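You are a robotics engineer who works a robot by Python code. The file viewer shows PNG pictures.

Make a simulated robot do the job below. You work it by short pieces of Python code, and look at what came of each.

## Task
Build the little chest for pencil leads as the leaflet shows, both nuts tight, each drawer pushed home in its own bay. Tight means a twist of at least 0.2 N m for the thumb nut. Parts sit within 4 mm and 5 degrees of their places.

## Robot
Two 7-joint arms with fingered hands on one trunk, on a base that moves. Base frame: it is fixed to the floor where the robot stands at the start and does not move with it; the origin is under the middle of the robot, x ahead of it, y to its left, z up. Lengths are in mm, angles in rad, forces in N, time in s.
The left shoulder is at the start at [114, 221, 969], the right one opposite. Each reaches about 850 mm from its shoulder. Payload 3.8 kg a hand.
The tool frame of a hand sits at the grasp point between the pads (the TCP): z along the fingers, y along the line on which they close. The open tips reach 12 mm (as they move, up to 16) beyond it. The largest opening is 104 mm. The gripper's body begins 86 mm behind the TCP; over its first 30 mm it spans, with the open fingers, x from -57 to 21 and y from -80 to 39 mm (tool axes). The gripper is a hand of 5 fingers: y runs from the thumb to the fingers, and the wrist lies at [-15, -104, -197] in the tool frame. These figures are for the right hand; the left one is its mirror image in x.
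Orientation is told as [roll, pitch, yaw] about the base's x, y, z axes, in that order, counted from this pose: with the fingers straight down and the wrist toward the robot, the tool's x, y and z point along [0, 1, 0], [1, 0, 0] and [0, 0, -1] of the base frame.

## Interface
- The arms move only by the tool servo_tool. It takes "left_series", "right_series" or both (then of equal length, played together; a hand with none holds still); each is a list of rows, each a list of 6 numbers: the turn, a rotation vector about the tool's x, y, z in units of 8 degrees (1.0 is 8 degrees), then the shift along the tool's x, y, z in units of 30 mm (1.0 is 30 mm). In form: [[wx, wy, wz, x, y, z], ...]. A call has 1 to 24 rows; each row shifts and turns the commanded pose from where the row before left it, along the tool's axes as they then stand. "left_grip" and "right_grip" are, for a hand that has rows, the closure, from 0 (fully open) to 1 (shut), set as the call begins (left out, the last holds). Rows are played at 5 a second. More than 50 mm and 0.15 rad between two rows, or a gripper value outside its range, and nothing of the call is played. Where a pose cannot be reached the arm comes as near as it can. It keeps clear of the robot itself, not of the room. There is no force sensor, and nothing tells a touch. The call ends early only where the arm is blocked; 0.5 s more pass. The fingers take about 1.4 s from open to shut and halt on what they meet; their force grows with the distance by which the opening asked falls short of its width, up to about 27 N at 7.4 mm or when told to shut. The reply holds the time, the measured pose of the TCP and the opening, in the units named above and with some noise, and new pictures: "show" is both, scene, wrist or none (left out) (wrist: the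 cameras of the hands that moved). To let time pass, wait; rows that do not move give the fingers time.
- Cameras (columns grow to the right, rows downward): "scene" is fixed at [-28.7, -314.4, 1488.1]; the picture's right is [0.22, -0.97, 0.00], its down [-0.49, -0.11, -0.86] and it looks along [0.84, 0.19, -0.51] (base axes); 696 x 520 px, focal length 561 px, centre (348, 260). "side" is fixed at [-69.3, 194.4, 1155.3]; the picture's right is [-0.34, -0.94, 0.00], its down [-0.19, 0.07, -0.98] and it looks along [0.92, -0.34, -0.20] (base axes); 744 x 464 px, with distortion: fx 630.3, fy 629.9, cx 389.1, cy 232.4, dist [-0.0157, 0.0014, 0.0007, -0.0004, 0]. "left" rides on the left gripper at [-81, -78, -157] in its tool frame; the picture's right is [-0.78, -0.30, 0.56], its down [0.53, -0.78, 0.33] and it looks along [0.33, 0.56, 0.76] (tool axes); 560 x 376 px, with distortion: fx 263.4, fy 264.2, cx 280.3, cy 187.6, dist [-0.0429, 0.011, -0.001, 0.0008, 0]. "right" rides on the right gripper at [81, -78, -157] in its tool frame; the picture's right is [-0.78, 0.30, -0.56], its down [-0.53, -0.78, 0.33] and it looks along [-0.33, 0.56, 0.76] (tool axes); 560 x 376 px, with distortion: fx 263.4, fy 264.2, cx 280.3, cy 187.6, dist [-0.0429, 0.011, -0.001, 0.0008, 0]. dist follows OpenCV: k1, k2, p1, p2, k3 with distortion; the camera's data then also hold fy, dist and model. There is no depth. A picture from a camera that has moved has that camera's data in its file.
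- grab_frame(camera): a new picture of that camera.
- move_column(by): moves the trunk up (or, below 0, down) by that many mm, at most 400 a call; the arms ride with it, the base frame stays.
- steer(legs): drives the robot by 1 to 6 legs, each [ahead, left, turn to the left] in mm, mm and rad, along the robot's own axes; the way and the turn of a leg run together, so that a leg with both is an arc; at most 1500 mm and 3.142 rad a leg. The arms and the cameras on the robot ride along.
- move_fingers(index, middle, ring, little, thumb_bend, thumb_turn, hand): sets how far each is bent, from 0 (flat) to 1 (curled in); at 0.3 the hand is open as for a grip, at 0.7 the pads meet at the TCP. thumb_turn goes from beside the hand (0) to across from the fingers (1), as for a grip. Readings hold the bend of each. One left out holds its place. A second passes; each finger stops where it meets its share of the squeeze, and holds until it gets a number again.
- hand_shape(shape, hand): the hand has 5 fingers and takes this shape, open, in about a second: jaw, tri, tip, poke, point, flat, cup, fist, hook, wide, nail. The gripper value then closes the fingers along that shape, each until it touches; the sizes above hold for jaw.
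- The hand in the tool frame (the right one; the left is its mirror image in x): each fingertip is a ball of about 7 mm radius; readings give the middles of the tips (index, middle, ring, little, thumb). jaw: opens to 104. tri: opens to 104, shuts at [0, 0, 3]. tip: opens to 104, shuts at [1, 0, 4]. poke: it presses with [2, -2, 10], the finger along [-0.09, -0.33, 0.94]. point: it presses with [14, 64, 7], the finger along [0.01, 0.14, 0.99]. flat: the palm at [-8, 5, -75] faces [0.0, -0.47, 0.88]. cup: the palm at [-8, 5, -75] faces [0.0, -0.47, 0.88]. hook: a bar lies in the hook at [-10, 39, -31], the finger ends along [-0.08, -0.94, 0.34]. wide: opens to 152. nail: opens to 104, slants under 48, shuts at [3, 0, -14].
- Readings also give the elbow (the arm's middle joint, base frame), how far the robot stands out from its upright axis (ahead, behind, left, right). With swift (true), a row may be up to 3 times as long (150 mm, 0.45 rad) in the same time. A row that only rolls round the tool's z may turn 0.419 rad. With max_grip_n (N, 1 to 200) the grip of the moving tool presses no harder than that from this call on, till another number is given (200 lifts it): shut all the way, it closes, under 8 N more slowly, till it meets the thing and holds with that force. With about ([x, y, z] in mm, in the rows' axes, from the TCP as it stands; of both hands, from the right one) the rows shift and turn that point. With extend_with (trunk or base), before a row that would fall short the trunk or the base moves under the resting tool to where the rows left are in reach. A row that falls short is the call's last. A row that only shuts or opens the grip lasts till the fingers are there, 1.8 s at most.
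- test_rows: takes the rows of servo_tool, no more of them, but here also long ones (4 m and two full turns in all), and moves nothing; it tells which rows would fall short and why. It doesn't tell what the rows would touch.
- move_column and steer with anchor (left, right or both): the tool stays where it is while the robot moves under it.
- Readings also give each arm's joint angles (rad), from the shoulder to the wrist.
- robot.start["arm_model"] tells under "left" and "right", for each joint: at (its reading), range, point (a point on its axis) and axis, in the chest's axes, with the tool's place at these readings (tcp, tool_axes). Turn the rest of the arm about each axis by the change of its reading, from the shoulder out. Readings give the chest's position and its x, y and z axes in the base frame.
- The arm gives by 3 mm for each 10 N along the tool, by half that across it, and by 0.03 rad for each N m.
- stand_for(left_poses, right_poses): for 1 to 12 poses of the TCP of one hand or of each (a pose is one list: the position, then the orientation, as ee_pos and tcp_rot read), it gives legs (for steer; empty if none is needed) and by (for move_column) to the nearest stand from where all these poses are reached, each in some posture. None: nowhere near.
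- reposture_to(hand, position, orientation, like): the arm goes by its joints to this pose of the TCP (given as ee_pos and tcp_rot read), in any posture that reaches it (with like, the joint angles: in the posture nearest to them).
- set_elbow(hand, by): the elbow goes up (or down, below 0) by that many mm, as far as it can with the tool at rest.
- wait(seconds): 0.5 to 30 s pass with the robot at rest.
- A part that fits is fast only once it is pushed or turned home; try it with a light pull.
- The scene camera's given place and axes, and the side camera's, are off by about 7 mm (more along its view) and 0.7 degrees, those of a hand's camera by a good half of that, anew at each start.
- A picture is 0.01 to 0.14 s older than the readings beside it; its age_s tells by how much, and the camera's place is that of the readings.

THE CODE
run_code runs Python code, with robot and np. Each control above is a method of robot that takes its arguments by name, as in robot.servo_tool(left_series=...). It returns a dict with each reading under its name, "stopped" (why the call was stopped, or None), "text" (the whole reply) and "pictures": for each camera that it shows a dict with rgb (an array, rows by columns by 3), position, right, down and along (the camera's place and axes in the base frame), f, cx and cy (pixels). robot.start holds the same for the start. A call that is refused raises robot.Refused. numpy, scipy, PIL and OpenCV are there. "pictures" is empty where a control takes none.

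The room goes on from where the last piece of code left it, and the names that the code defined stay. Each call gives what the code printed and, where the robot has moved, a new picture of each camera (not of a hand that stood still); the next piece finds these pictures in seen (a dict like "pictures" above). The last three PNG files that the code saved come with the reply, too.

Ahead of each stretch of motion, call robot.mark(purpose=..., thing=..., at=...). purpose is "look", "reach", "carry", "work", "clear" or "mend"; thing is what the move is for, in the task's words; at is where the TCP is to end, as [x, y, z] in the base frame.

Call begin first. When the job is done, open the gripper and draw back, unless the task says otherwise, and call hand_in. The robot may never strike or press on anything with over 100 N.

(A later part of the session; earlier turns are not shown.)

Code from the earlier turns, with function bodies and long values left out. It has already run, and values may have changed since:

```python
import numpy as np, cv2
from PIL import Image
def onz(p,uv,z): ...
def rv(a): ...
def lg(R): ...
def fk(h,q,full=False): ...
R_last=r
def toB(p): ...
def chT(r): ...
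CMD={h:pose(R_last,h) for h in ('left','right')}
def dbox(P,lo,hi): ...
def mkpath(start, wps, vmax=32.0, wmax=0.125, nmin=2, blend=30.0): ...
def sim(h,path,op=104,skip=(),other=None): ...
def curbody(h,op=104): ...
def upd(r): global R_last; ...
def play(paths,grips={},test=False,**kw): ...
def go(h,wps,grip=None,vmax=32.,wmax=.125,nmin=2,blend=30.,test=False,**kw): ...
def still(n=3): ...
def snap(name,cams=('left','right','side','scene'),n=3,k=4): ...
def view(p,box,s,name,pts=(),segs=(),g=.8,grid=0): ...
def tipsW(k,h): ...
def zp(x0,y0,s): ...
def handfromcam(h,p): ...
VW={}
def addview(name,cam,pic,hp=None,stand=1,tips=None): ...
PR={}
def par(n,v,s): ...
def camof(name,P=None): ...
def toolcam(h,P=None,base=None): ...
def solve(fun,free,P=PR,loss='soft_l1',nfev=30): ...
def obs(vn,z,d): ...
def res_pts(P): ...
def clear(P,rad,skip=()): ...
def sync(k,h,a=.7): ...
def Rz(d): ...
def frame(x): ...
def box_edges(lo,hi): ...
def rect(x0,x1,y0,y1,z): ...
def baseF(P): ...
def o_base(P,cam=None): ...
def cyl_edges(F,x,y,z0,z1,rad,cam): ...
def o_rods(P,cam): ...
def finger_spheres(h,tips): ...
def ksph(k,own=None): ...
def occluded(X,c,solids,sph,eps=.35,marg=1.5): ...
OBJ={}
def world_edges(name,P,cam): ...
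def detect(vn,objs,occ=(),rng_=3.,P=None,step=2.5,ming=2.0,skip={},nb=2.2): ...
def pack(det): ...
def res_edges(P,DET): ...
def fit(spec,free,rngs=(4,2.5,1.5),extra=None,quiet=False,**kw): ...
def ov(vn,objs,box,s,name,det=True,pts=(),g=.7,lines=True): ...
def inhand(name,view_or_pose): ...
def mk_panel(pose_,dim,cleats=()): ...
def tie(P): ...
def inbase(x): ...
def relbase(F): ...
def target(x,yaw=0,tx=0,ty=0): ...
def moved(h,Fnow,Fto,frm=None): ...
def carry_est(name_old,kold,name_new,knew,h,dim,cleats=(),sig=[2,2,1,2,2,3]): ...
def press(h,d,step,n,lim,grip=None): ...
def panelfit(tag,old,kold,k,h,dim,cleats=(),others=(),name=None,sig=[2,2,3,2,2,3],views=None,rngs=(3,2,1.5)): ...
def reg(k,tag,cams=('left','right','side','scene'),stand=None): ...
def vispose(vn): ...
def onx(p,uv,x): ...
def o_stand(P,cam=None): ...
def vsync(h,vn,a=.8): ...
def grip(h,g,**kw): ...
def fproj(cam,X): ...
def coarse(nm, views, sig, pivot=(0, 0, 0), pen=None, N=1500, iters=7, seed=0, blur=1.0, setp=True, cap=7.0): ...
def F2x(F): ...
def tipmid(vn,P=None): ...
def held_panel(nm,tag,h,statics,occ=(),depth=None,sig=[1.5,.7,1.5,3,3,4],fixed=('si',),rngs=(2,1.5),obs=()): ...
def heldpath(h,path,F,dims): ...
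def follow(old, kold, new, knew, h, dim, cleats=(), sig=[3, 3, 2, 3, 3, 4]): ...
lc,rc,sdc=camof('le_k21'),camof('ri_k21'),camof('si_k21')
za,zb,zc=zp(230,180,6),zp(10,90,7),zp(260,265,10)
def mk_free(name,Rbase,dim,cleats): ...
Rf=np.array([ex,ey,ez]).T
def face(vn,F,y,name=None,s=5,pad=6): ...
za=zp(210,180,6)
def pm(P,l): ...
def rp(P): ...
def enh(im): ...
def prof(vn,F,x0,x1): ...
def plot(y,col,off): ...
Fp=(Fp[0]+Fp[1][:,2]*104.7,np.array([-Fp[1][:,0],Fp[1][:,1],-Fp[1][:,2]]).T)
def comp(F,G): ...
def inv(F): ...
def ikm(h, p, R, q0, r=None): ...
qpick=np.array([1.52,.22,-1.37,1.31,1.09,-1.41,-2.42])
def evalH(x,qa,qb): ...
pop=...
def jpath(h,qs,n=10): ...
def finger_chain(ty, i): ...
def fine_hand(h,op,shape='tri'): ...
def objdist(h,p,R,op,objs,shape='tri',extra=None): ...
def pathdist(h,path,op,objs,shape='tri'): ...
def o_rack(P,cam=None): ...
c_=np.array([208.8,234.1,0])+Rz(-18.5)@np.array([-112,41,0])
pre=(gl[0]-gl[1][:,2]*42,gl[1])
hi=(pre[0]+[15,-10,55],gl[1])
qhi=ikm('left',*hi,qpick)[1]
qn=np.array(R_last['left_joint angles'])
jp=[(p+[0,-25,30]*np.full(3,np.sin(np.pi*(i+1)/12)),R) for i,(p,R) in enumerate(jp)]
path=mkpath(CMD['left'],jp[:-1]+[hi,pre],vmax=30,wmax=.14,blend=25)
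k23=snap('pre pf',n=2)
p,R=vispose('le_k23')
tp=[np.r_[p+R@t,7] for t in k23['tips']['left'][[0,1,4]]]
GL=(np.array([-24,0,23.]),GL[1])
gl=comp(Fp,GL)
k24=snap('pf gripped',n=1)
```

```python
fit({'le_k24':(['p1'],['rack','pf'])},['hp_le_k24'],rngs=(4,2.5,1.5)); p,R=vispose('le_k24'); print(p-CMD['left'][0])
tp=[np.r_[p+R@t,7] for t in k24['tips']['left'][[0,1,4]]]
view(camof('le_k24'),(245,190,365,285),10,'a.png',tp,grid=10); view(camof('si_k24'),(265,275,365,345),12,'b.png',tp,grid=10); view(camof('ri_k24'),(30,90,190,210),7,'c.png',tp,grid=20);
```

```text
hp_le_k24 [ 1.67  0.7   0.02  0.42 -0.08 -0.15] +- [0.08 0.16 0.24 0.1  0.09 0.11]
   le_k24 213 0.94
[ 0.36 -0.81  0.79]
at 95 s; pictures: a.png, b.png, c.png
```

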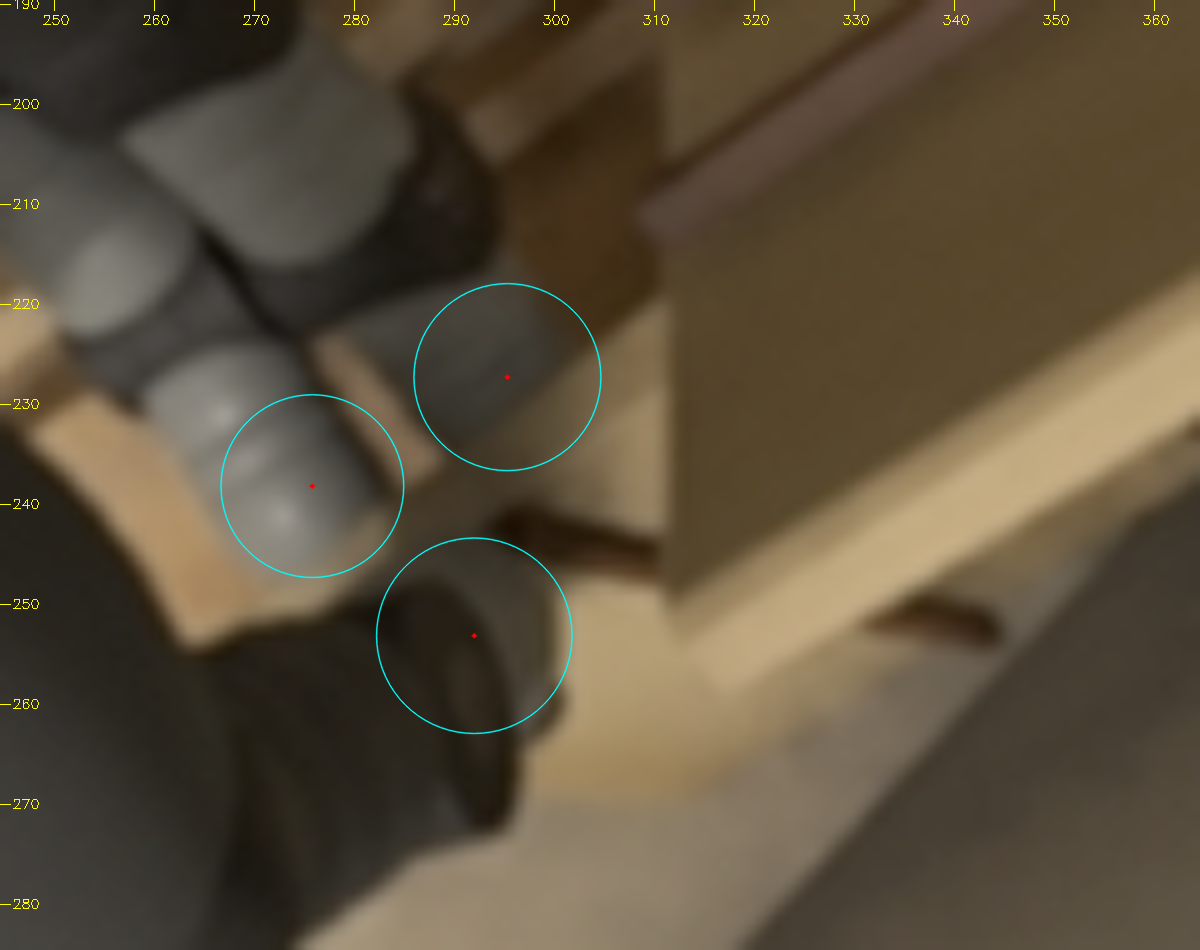

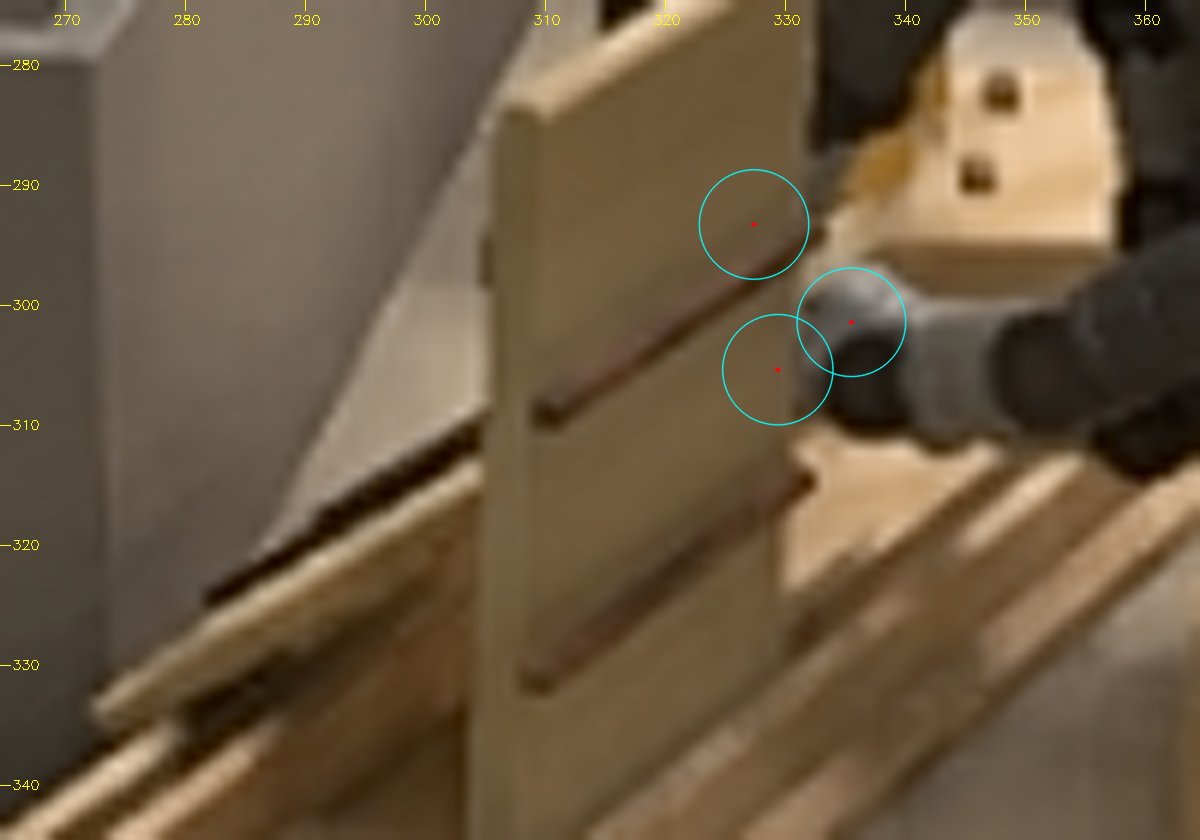

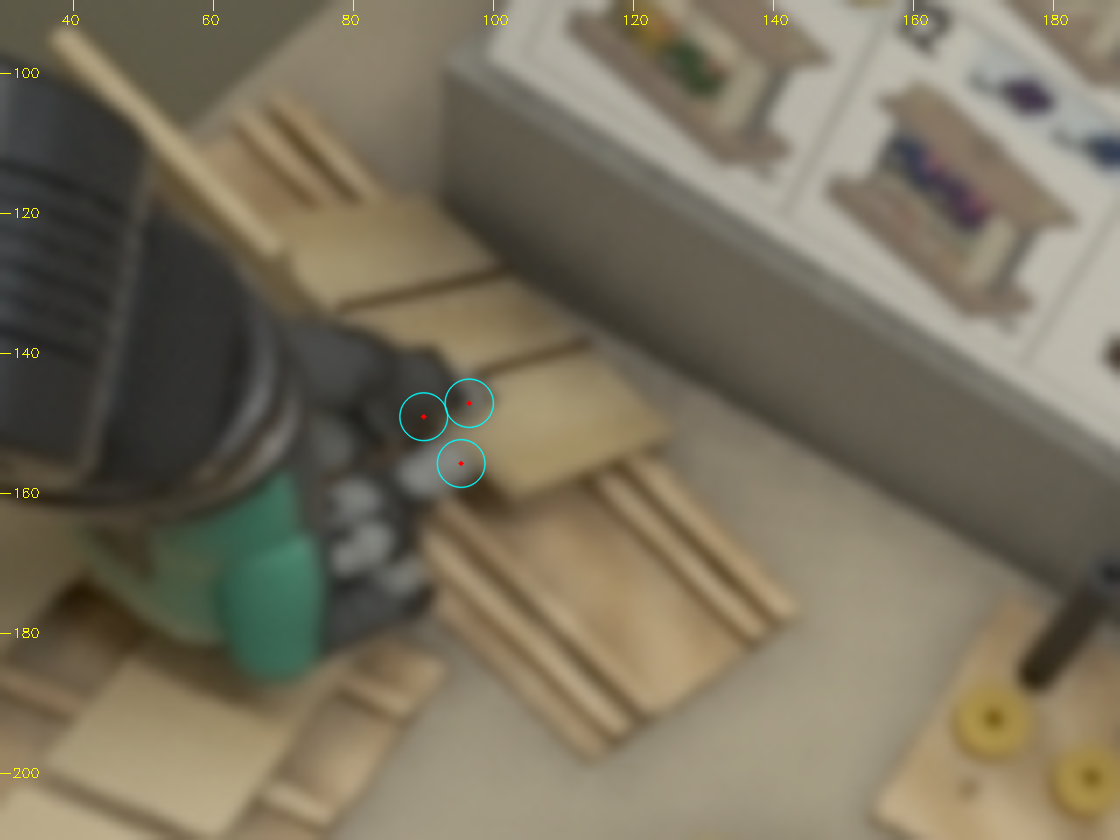

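```python
zl,zs,zr=zp(245,190,10),zp(265,275,12),zp(30,90,7)
par('pf2',PR['pf'],[15,15,15,15,15,15]); OBJ['pf2']=mk_free('pf2',Rf,'sd_d',(-1,)); OBJ['pf2p']=mk_free('pf2',Rf,'sd_d',())
def pm2(P,l): F=OBJ['pf2'](P)[0]; return F[0]+F[1]@np.array(l,float)
def linres(c,a,b,uv):
    A,B=fproj(c,a),fproj(c,b); d=(B-A)/np.linalg.norm(B-A); return (np.array(uv)-A)@[-d[1],d[0]]
def rp2(P):
    c1,c2=104.7-37.2,104.7-69.2; lc,rc,sdc=camof('le_k24',P),camof('ri_k24',P),camof('si_k24',P)
    L=[(lc,(37.2,-4.6,c1),zl(505,522),1),(lc,(-37.2,-4.6,c1),zl(998,632),.7),(lc,(-37.2,-2.8,104.7),zl(695,797),1),
       (sdc,(-37.2,0,0),zs(100,712),.5),(sdc,(-37.2,-4.8,c2),zs(208,603),.6),
       (rc,(37.2,0,104.7),zr(517,495),1),(rc,(-37.2,0,104.7),zr(670,437),1),(rc,(-37.2,-2.8,0),zr(432,198),1),(rc,(-37.2,-4.6,c1),zr(585,343),1),(rc,(-37.2,-4.6,c2),zr(505,268),1),(rc,(37.2,-4.6,c2),zr(335,305),1)]
    o=[(fproj(c,pm2(P,l))-uv)/s for c,l,uv,s in L]
    o.append([linres(lc,pm2(P,(37.2,2.8,104.7)),pm2(P,(37.2,2.8,50)),zl(*q))/.5 for q in ((660,298),(570,368),(470,440),(320,555))])
    F=OBJ['pf2'](P)[0]; p,R=vispose('le_k24'); t=(p+k24['tips']['left']@R.T-F[0])@F[1]; o.append([(t[0,1]-8.7)/1,(t[1,1]-8.7)/1,(t[4,1]+8.7)/1])
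    return np.concatenate(o)
sd_=solve(rp2,['pf2']); print(PR['pf2'],sd_,rp2(PR))
F=OBJ['pf2'](PR)[0]; print(F[1]); print([F[0]+F[1]@np.array([x,0,z]) for x in (-37.2,37.2) for z in (0,104.7)]); p,R=vispose('le_k24'); print('tips in panel',((p+k24['tips']['left']@R.T-F[0])@F[1])[[0,1,4]])
ov('le_k24',['pf2'],(245,190,365,285),10,'a.png',det=False); ov('si_k24',['pf2'],(265,275,365,345),12,'b.png',det=False);
```

```text
[ 61.76 338.08 839.19   6.21  -9.88   6.08] {'pf2': array([0.54, 0.55, 0.72, 0.41, 0.59, 0.45])} [ 1.09  0.06  0.78 -1.08 -0.62  0.25  0.28  0.32  0.17 -1.81  0.8  -0.19  0.49 -0.19 -0.68 -0.62  1.21  0.16  1.68  0.53  1.    0.76 -0.34  0.3   0.09  0.89
  0.14  0.64  0.48]
[[-0.21 -0.17  0.96]
 [-0.81 -0.53 -0.27]
 [ 0.55 -0.83 -0.03]]
[array([ 69.54, 368.04, 818.57]), array([170.3 , 339.78, 815.48]), array([ 53.99, 308.11, 859.81]), array([154.75, 279.84, 856.72])]
tips in panel [[30.5   8.84 67.39]
 [34.09  9.34 84.9 ]
 [33.76 -8.22 76.27]]
at 95 s; pictures: a.png, b.png
```

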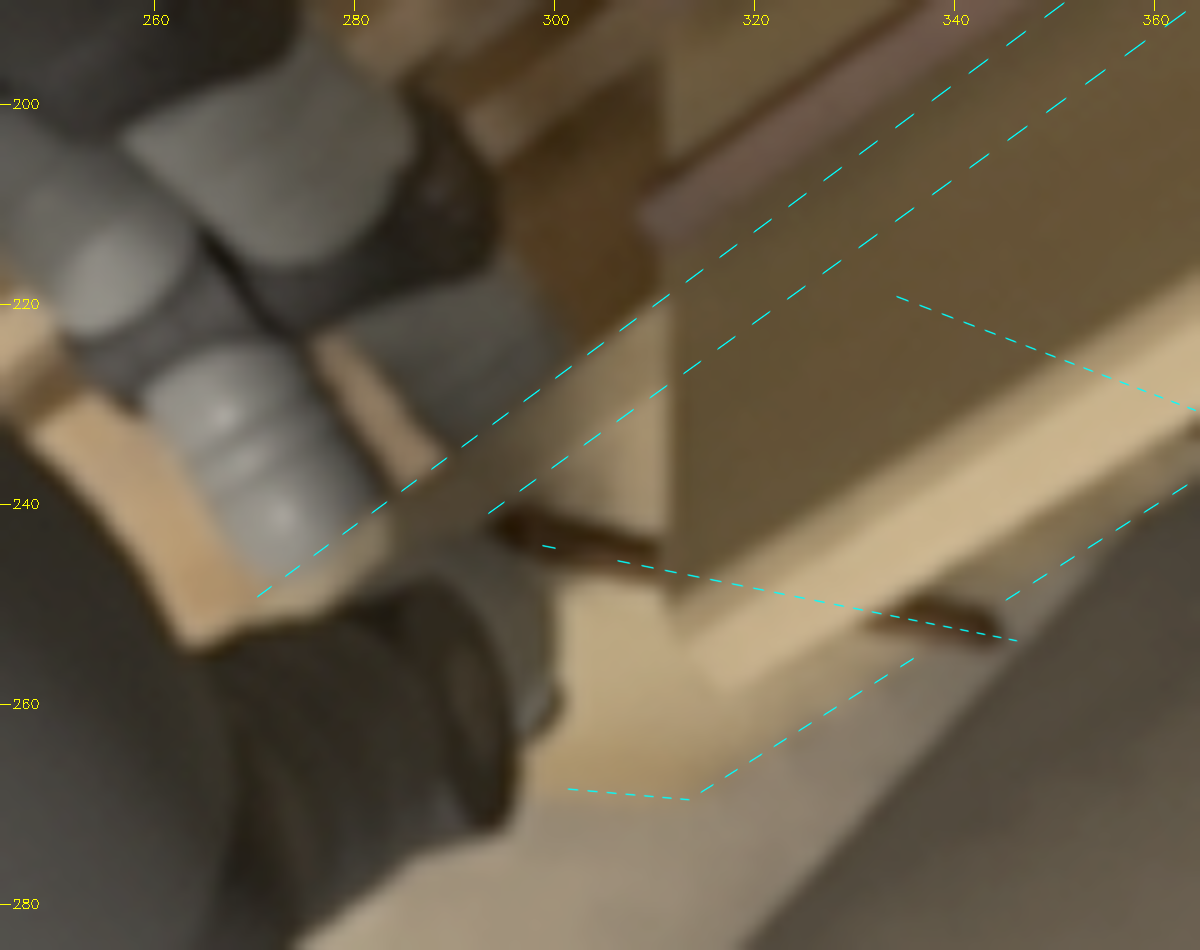

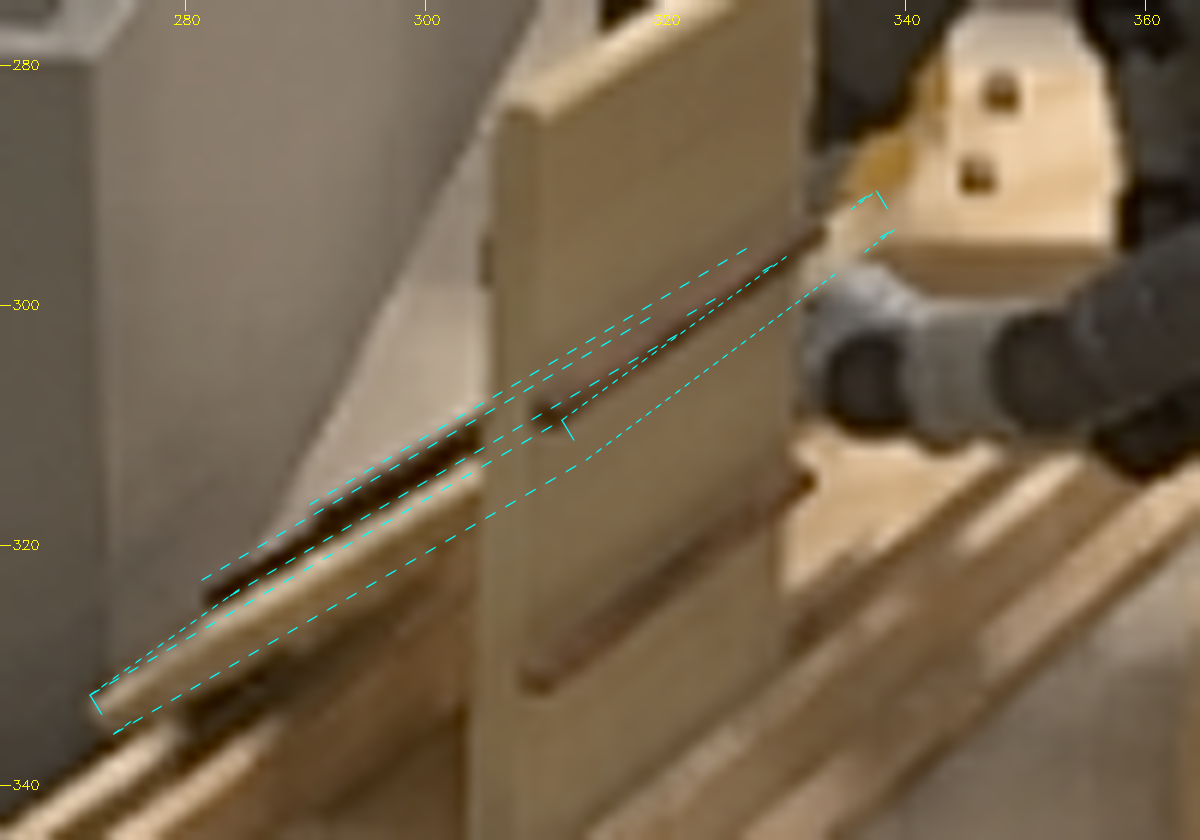

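```python
a_=Rz(-18.5)[:,0]; n_=Rz(-18.5)[:,1]
def Ffree(name): return OBJ[name](PR)[0]
def corners(F): return np.array([F[0]+F[1]@np.array([x,0,z]) for x in (-37.2,37.2) for z in (0,104.7)])
def inrack(X): x=PR['rackp']; return (np.array(X)-[x[0],x[1],801])@Rz(x[2])
print(inrack(corners(Ffree('pf2'))))
p,R=CMD['left']; robot.mark(purpose='mend',thing='fallen side panel',at=toB(p+a_*52))
r=go('left',[(p+a_*52+[0,0,1],R)],vmax=10)
k25=snap('pf drawn',n=1); reg(k25,'k25'); print(k25['tips']['left'][[0,1,4]].ravel())
def ffollow(old,kold,new,knew,h,sig=[4,4,4,5,5,5]):
    F=OBJ[old](PR,None)[0]; p0,R0_=kold['cmd'][h]; p1,R1=knew['cmd'][h]; D=R1@R0_.T; Rb=D@F[1]
    par(new,np.r_[p1+D@(F[0]-p0),0,0,0],sig); OBJ[new]=mk_free(new,Rb,'sd_d',(-1,))
ffollow('pf2',k24,'pf3',k25,'left')
def tipsin(nm,vn,P=None):
    P=P or PR; F=OBJ[nm](P,None)[0]; p,R=VW[vn]['hp']; e=P['hp_'+vn]; return ((p+e[:3]+VW[vn]['tips']@(rv(np.radians(e[3:]))@R).T-F[0])@F[1])[[0,1,4]]
def tcon(nm,vn): return lambda P:(np.abs(tipsin(nm,vn,P)[:,1])-8.7)/1.
fit({'le_k25':(['p1','pf3'],['rack']),'si_k25':(['pf3'],['p1','rack']),'ri_k25':(['pf3'],['p1'])},['pf3','hp_le_k25'],rngs=(4,3,2,1.5),extra=tcon('pf3','le_k25'),ming=1.3)
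print(tipsin('pf3','le_k25'),inrack(corners(Ffree('pf3'))))
ov('le_k25',['pf3','p1'],(235,120,495,300),5,'a.png'); ov('si_k25',['pf3','p1'],(265,255,385,365),9,'b.png');
```

```text
[[-62.57  41.83  17.57]
 [ 41.96  47.    14.48]
 [-58.3  -19.94  58.81]
 [ 46.23 -14.78  55.72]]
left t 97.1 pos [176.07 270.92 857.7 ] err [-0.16 -1.16  1.37] rot err deg [ 0.21 -0.3   0.3 ] w 6.9 q [1.784, 0.096, -1.735, 1.244, 1.395, -1.206, -2.279] elbow [-137.71   21.11 1103.4 ] chest [  67.4  -323.05 1108.8 ]  
[-9.   8.1  4.8  8.8  7.9  3.1 -0.5 -9.3  2.4]
pf3 [114.   320.56 838.69  -1.53  -0.34   0.02] +- [0.28 0.3  0.44 0.21 0.26 0.21]
hp_le_k25 [ 1.22  0.7  -0.65 -0.17  0.13 -0.1 ] +- [0.1  0.28 0.37 0.1  0.09 0.09]
   le_k25 385 0.65   si_k25 18 0.87   ri_k25 22 1.34
[[29.76  8.89 65.  ]
 [33.19  9.61 82.53]
 [33.17 -8.04 74.09]] [[ -7.18  41.3   16.32]
 [ 97.37  46.45  14.58]
 [ -3.48 -19.49  59.06]
 [101.08 -14.34  57.31]]
at 98 s; pictures: scene, left, side, a.png, b.png
```

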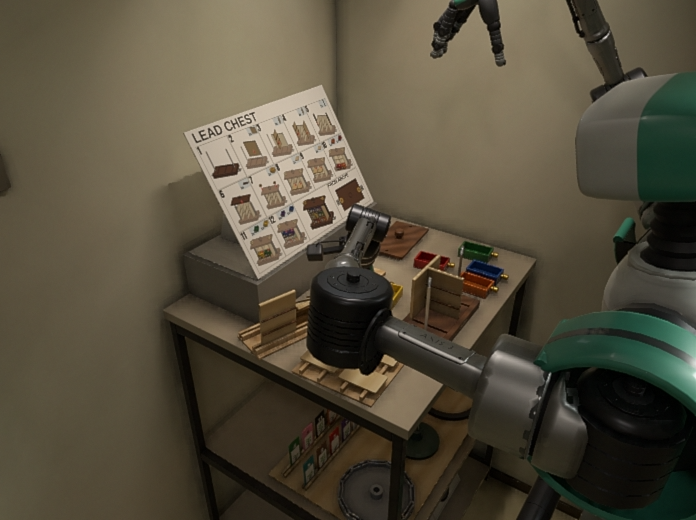

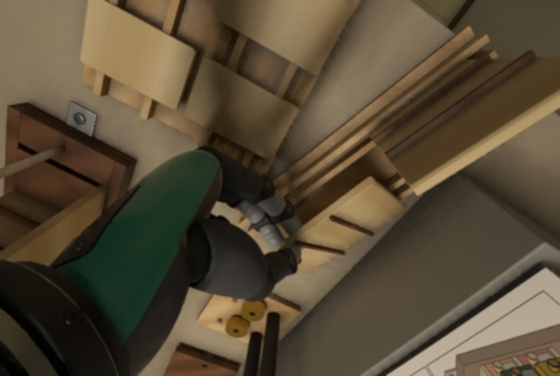

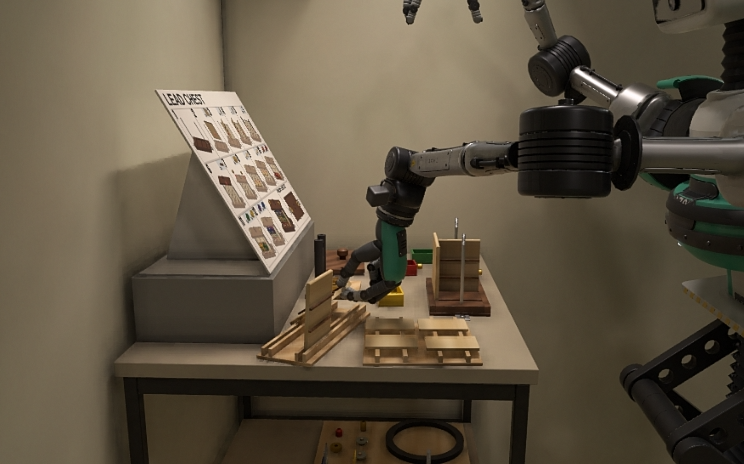

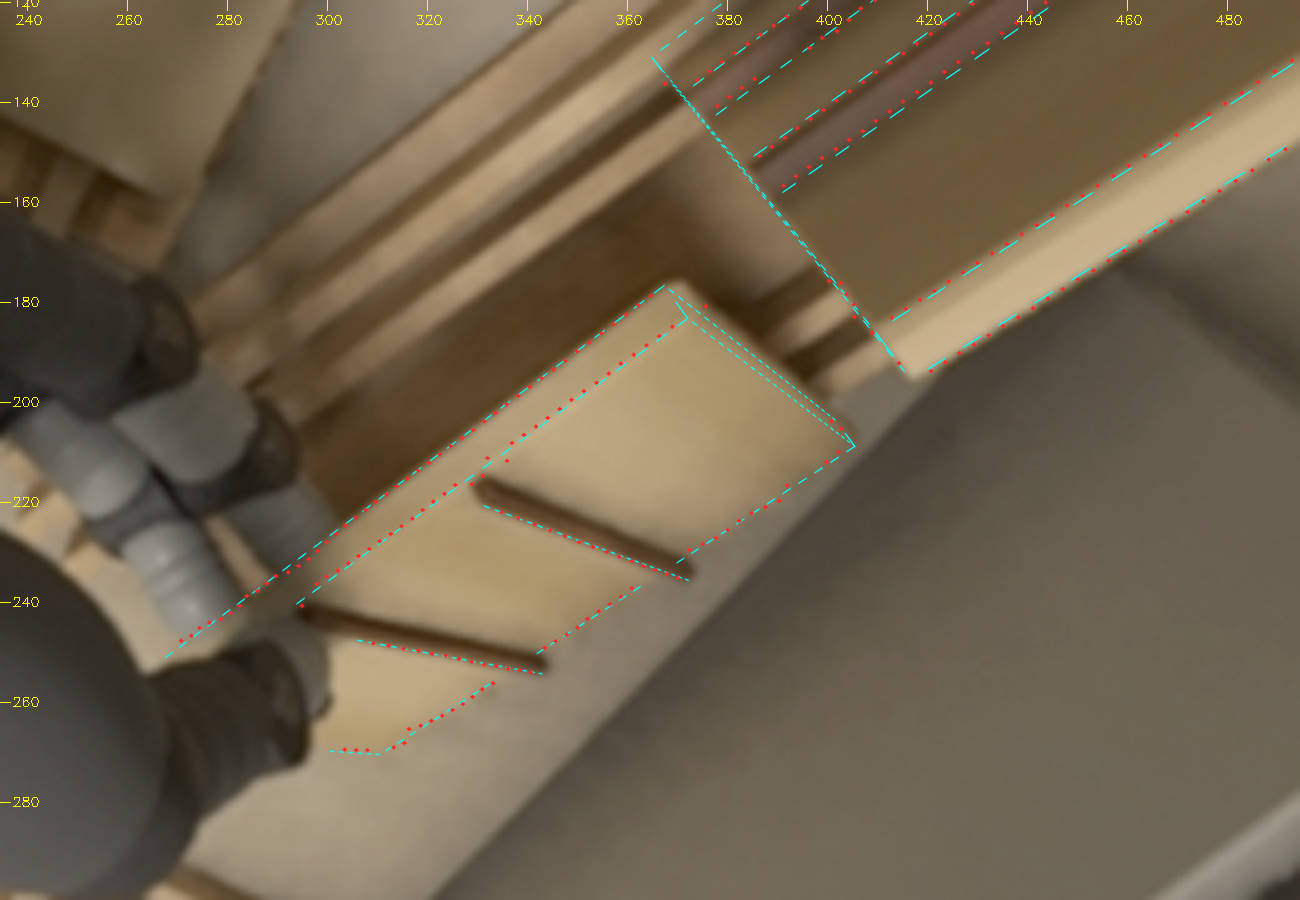

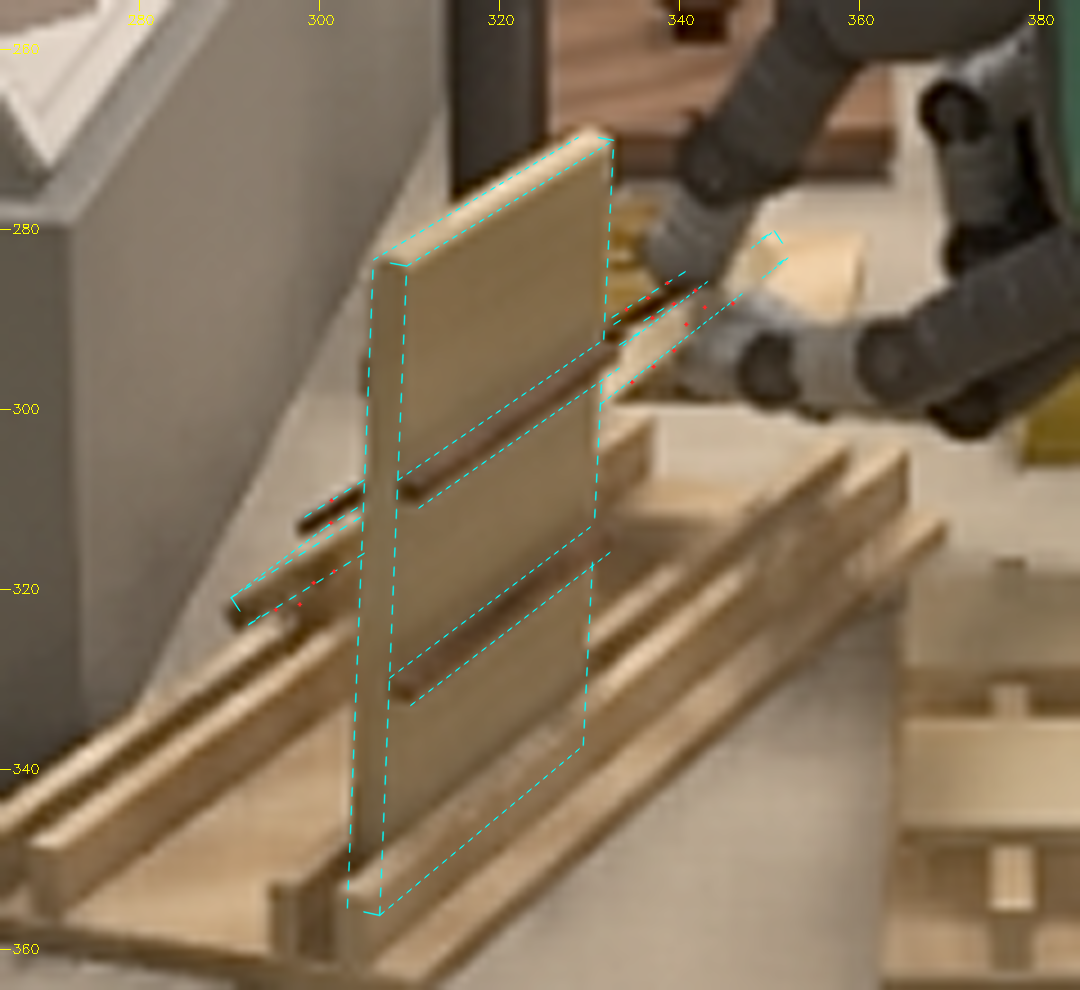

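```python
def rackF(y,z,th,x=-5):
    t=np.radians(th); ex_=-np.cos(t)*n_+np.sin(t)*np.array([0,0,1.]); R=np.array([ex_,np.cross(a_,ex_),a_]).T
    rear=np.r_[PR['rackp'][:2],801]+a_*x+n_*y+[0,0,z]; return rear+ex_*37.2,R
Fn=Ffree('pf3')
wps=[moved('left',Fn,rackF(*a)) for a in ((39,27,40),(8,26,50),(8,8,50))]
path=mkpath(CMD['left'],wps,vmax=8,wmax=.05,blend=4); print(len(path),wps[-1][0],sim('left',path,7,skip=('rack',)),pathdist('left',path,7,['p1','rack','shb']))
t=play({'left':path},test=True)
if 'every row' in t['text']:
    r=play({'left':path})
    k26=snap('pf propped',n=1); reg(k26,'k26'); print(k26['tips']['left'][[0,1,4]].ravel())
    ffollow('pf3',k25,'pf4',k26,'left')
    fit({'le_k26':(['p1','pf4'],['rack']),'si_k26':(['pf4'],['p1','rack']),'ri_k26':(['pf4'],['p1'])},['pf4','hp_le_k26'],rngs=(4,3,2,1.5),extra=tcon('pf4','le_k26'),ming=1.3)
    print(tipsin('pf4','le_k26'),inrack(corners(Ffree('pf4'))))
    ov('le_k26',['pf4','p1'],(235,120,495,300),5,'a.png'); ov('si_k26',['pf4','p1'],(265,245,395,365),9,'b.png');
```

```text
10 [167.16 249.2  863.41] ({'table': 40}, np.float64(0.0), array([ 1.78,  0.03, -1.66,  1.05,  1.62, -1.43, -2.51])) {'p1': (69.3, 2), 'rack': (15.7, 0), 'shb': (13.0, 0), 'table': (33.6, 0)}
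every row is in reach
left fingertips at the last pose, as now bent (base frame): [[839.0, -90.0, 856.0], [851.0, -104.0, 857.0], [837.0, -138.0, 918.0], [843.0, -148.0, 923.0], [853.0, -88.0, 869.0]]
left t 99.9 pos [166.68 248.08 863.2 ] err [-0.48 -1.12 -0.21] rot err deg [ 0.59 -0.   -0.12] w 7.4 q [1.772, 0.045, -1.646, 1.082, 1.597, -1.429, -2.492] elbow [-123.77   16.93 1099.7 ] chest [  67.4  -323.05 1108.8 ]  
[-9.1  7.6  3.   9.1  6.4  3.3  0.4 -9.7  2.8]
pf4 [103.4  295.14 843.34  -0.17   1.44  -1.3 ] +- [0.22 0.23 0.44 0.27 0.27 0.19]
hp_le_k26 [ 1.01  0.24 -0.08 -0.15  0.15 -0.13] +- [0.15 0.24 0.44 0.1  0.11 0.09]
   le_k26 374 0.66   si_k26 27 1.69   ri_k26 8 1.15
[[26.69 10.79 66.91]
 [28.22 10.14 85.08]
 [28.29 -6.2  76.83]] [[ -7.43   7.04  13.59]
 [ 97.22   4.65  11.22]
 [ -7.2  -40.16  71.1 ]
 [ 97.44 -42.55  68.73]]
at 100 s; pictures: scene, left, side, a.png, b.png
```

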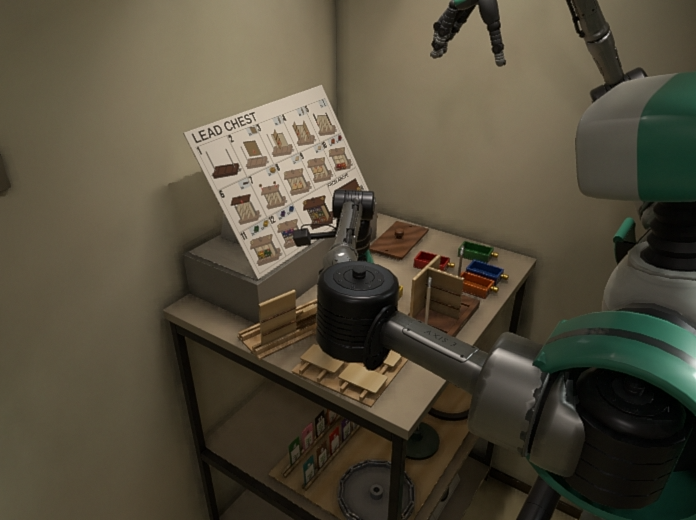

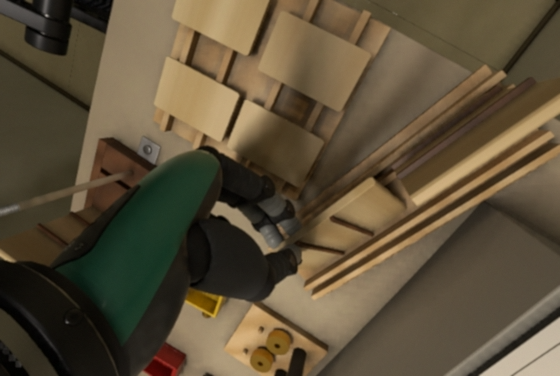

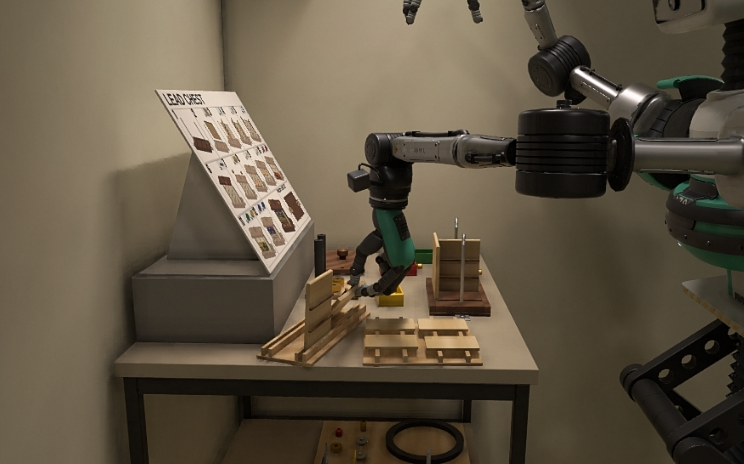

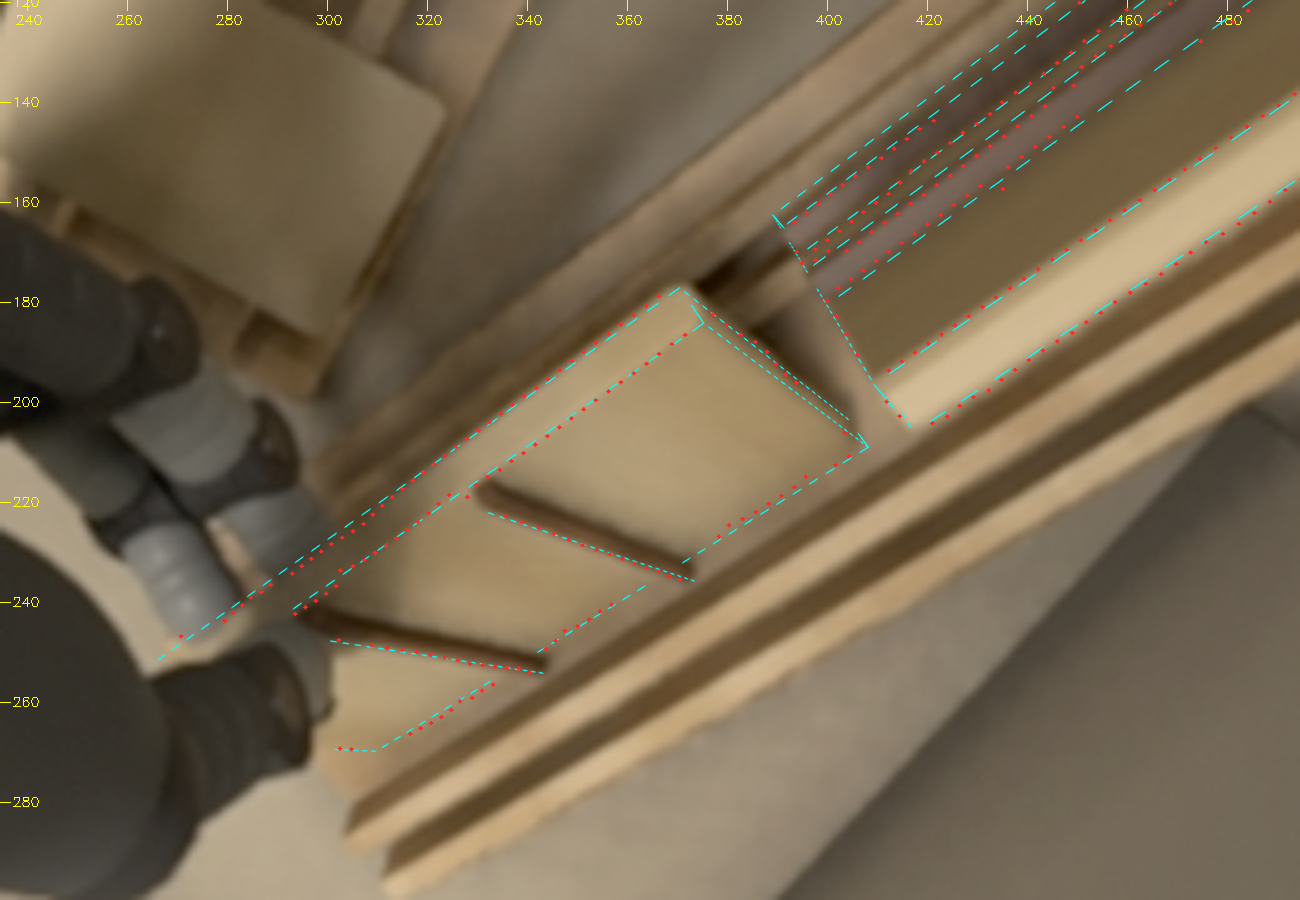

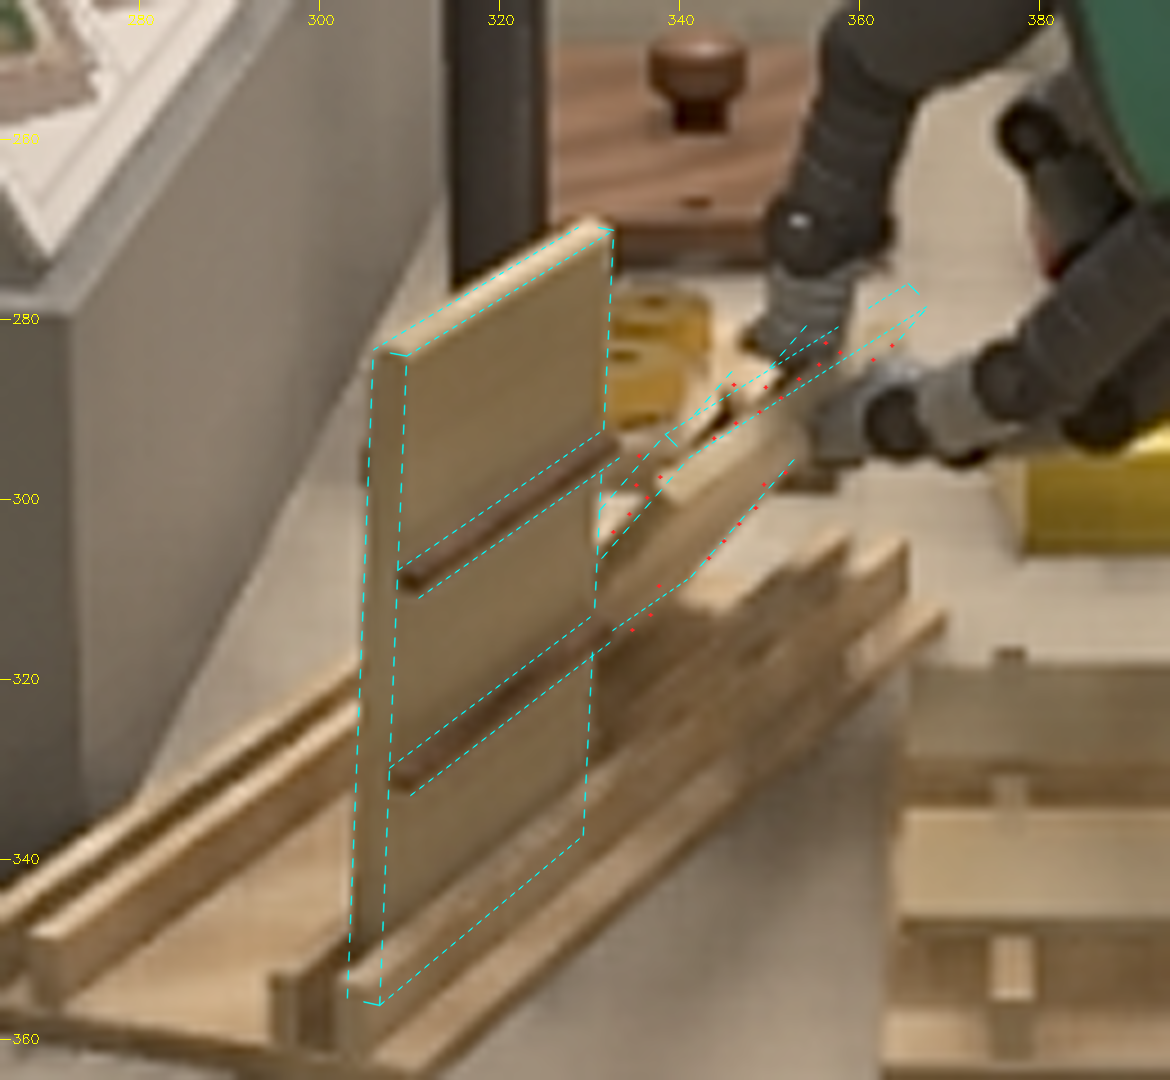

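```python
r=robot.move_fingers(thumb_bend=.62,hand='left'); upd(r); print(np.array(r['left_fingertips'])[[0,1,4]].ravel(),r['left_bend'])
ka=snap('thumb up',n=0 or 1,cams=('left','side'))
p,R=CMD['left']; Ft=rackF(8,8,50)
r=go('left',[(p-Ft[1][:,0]*13,R)],vmax=4)
kb=snap('deeper',n=1,cams=('left','side')); print(kb['tips']['left'][[0,1,4]].ravel())
Image.fromarray(np.vstack([np.hstack([view(k_['left'],(240,160,430,300),3,None) for k_ in (k26,ka)]),np.hstack([view(k_['left'],(240,160,430,300),3,None) for k_ in (kb,kb)])])).save('a.png')
view(kb['side'],(295,245,395,345),9,'b.png');
```

```text
[ -9.1   7.6   3.    9.1   6.4   3.3  -0.2 -17.    1.4] [0.7, 0.7, 1.0, 1.0, 0.62, 1.0]
left t 103.1 pos [168.42 257.7  855.4 ] err [-1.39  0.58  1.95] rot err deg [ 0.41  0.03 -0.1 ] w 11.7 q [1.759, 0.007, -1.67, 1.004, 1.611, -1.407, -2.534] elbow [-112.36   18.42 1098.5 ] chest [  67.52 -321.94 1111.2 ]  
[ -9.1   7.6   3.    9.1   6.4   3.3  -0.2 -17.    1.4]
at 104 s; pictures: scene, left, side, a.png, b.png
```

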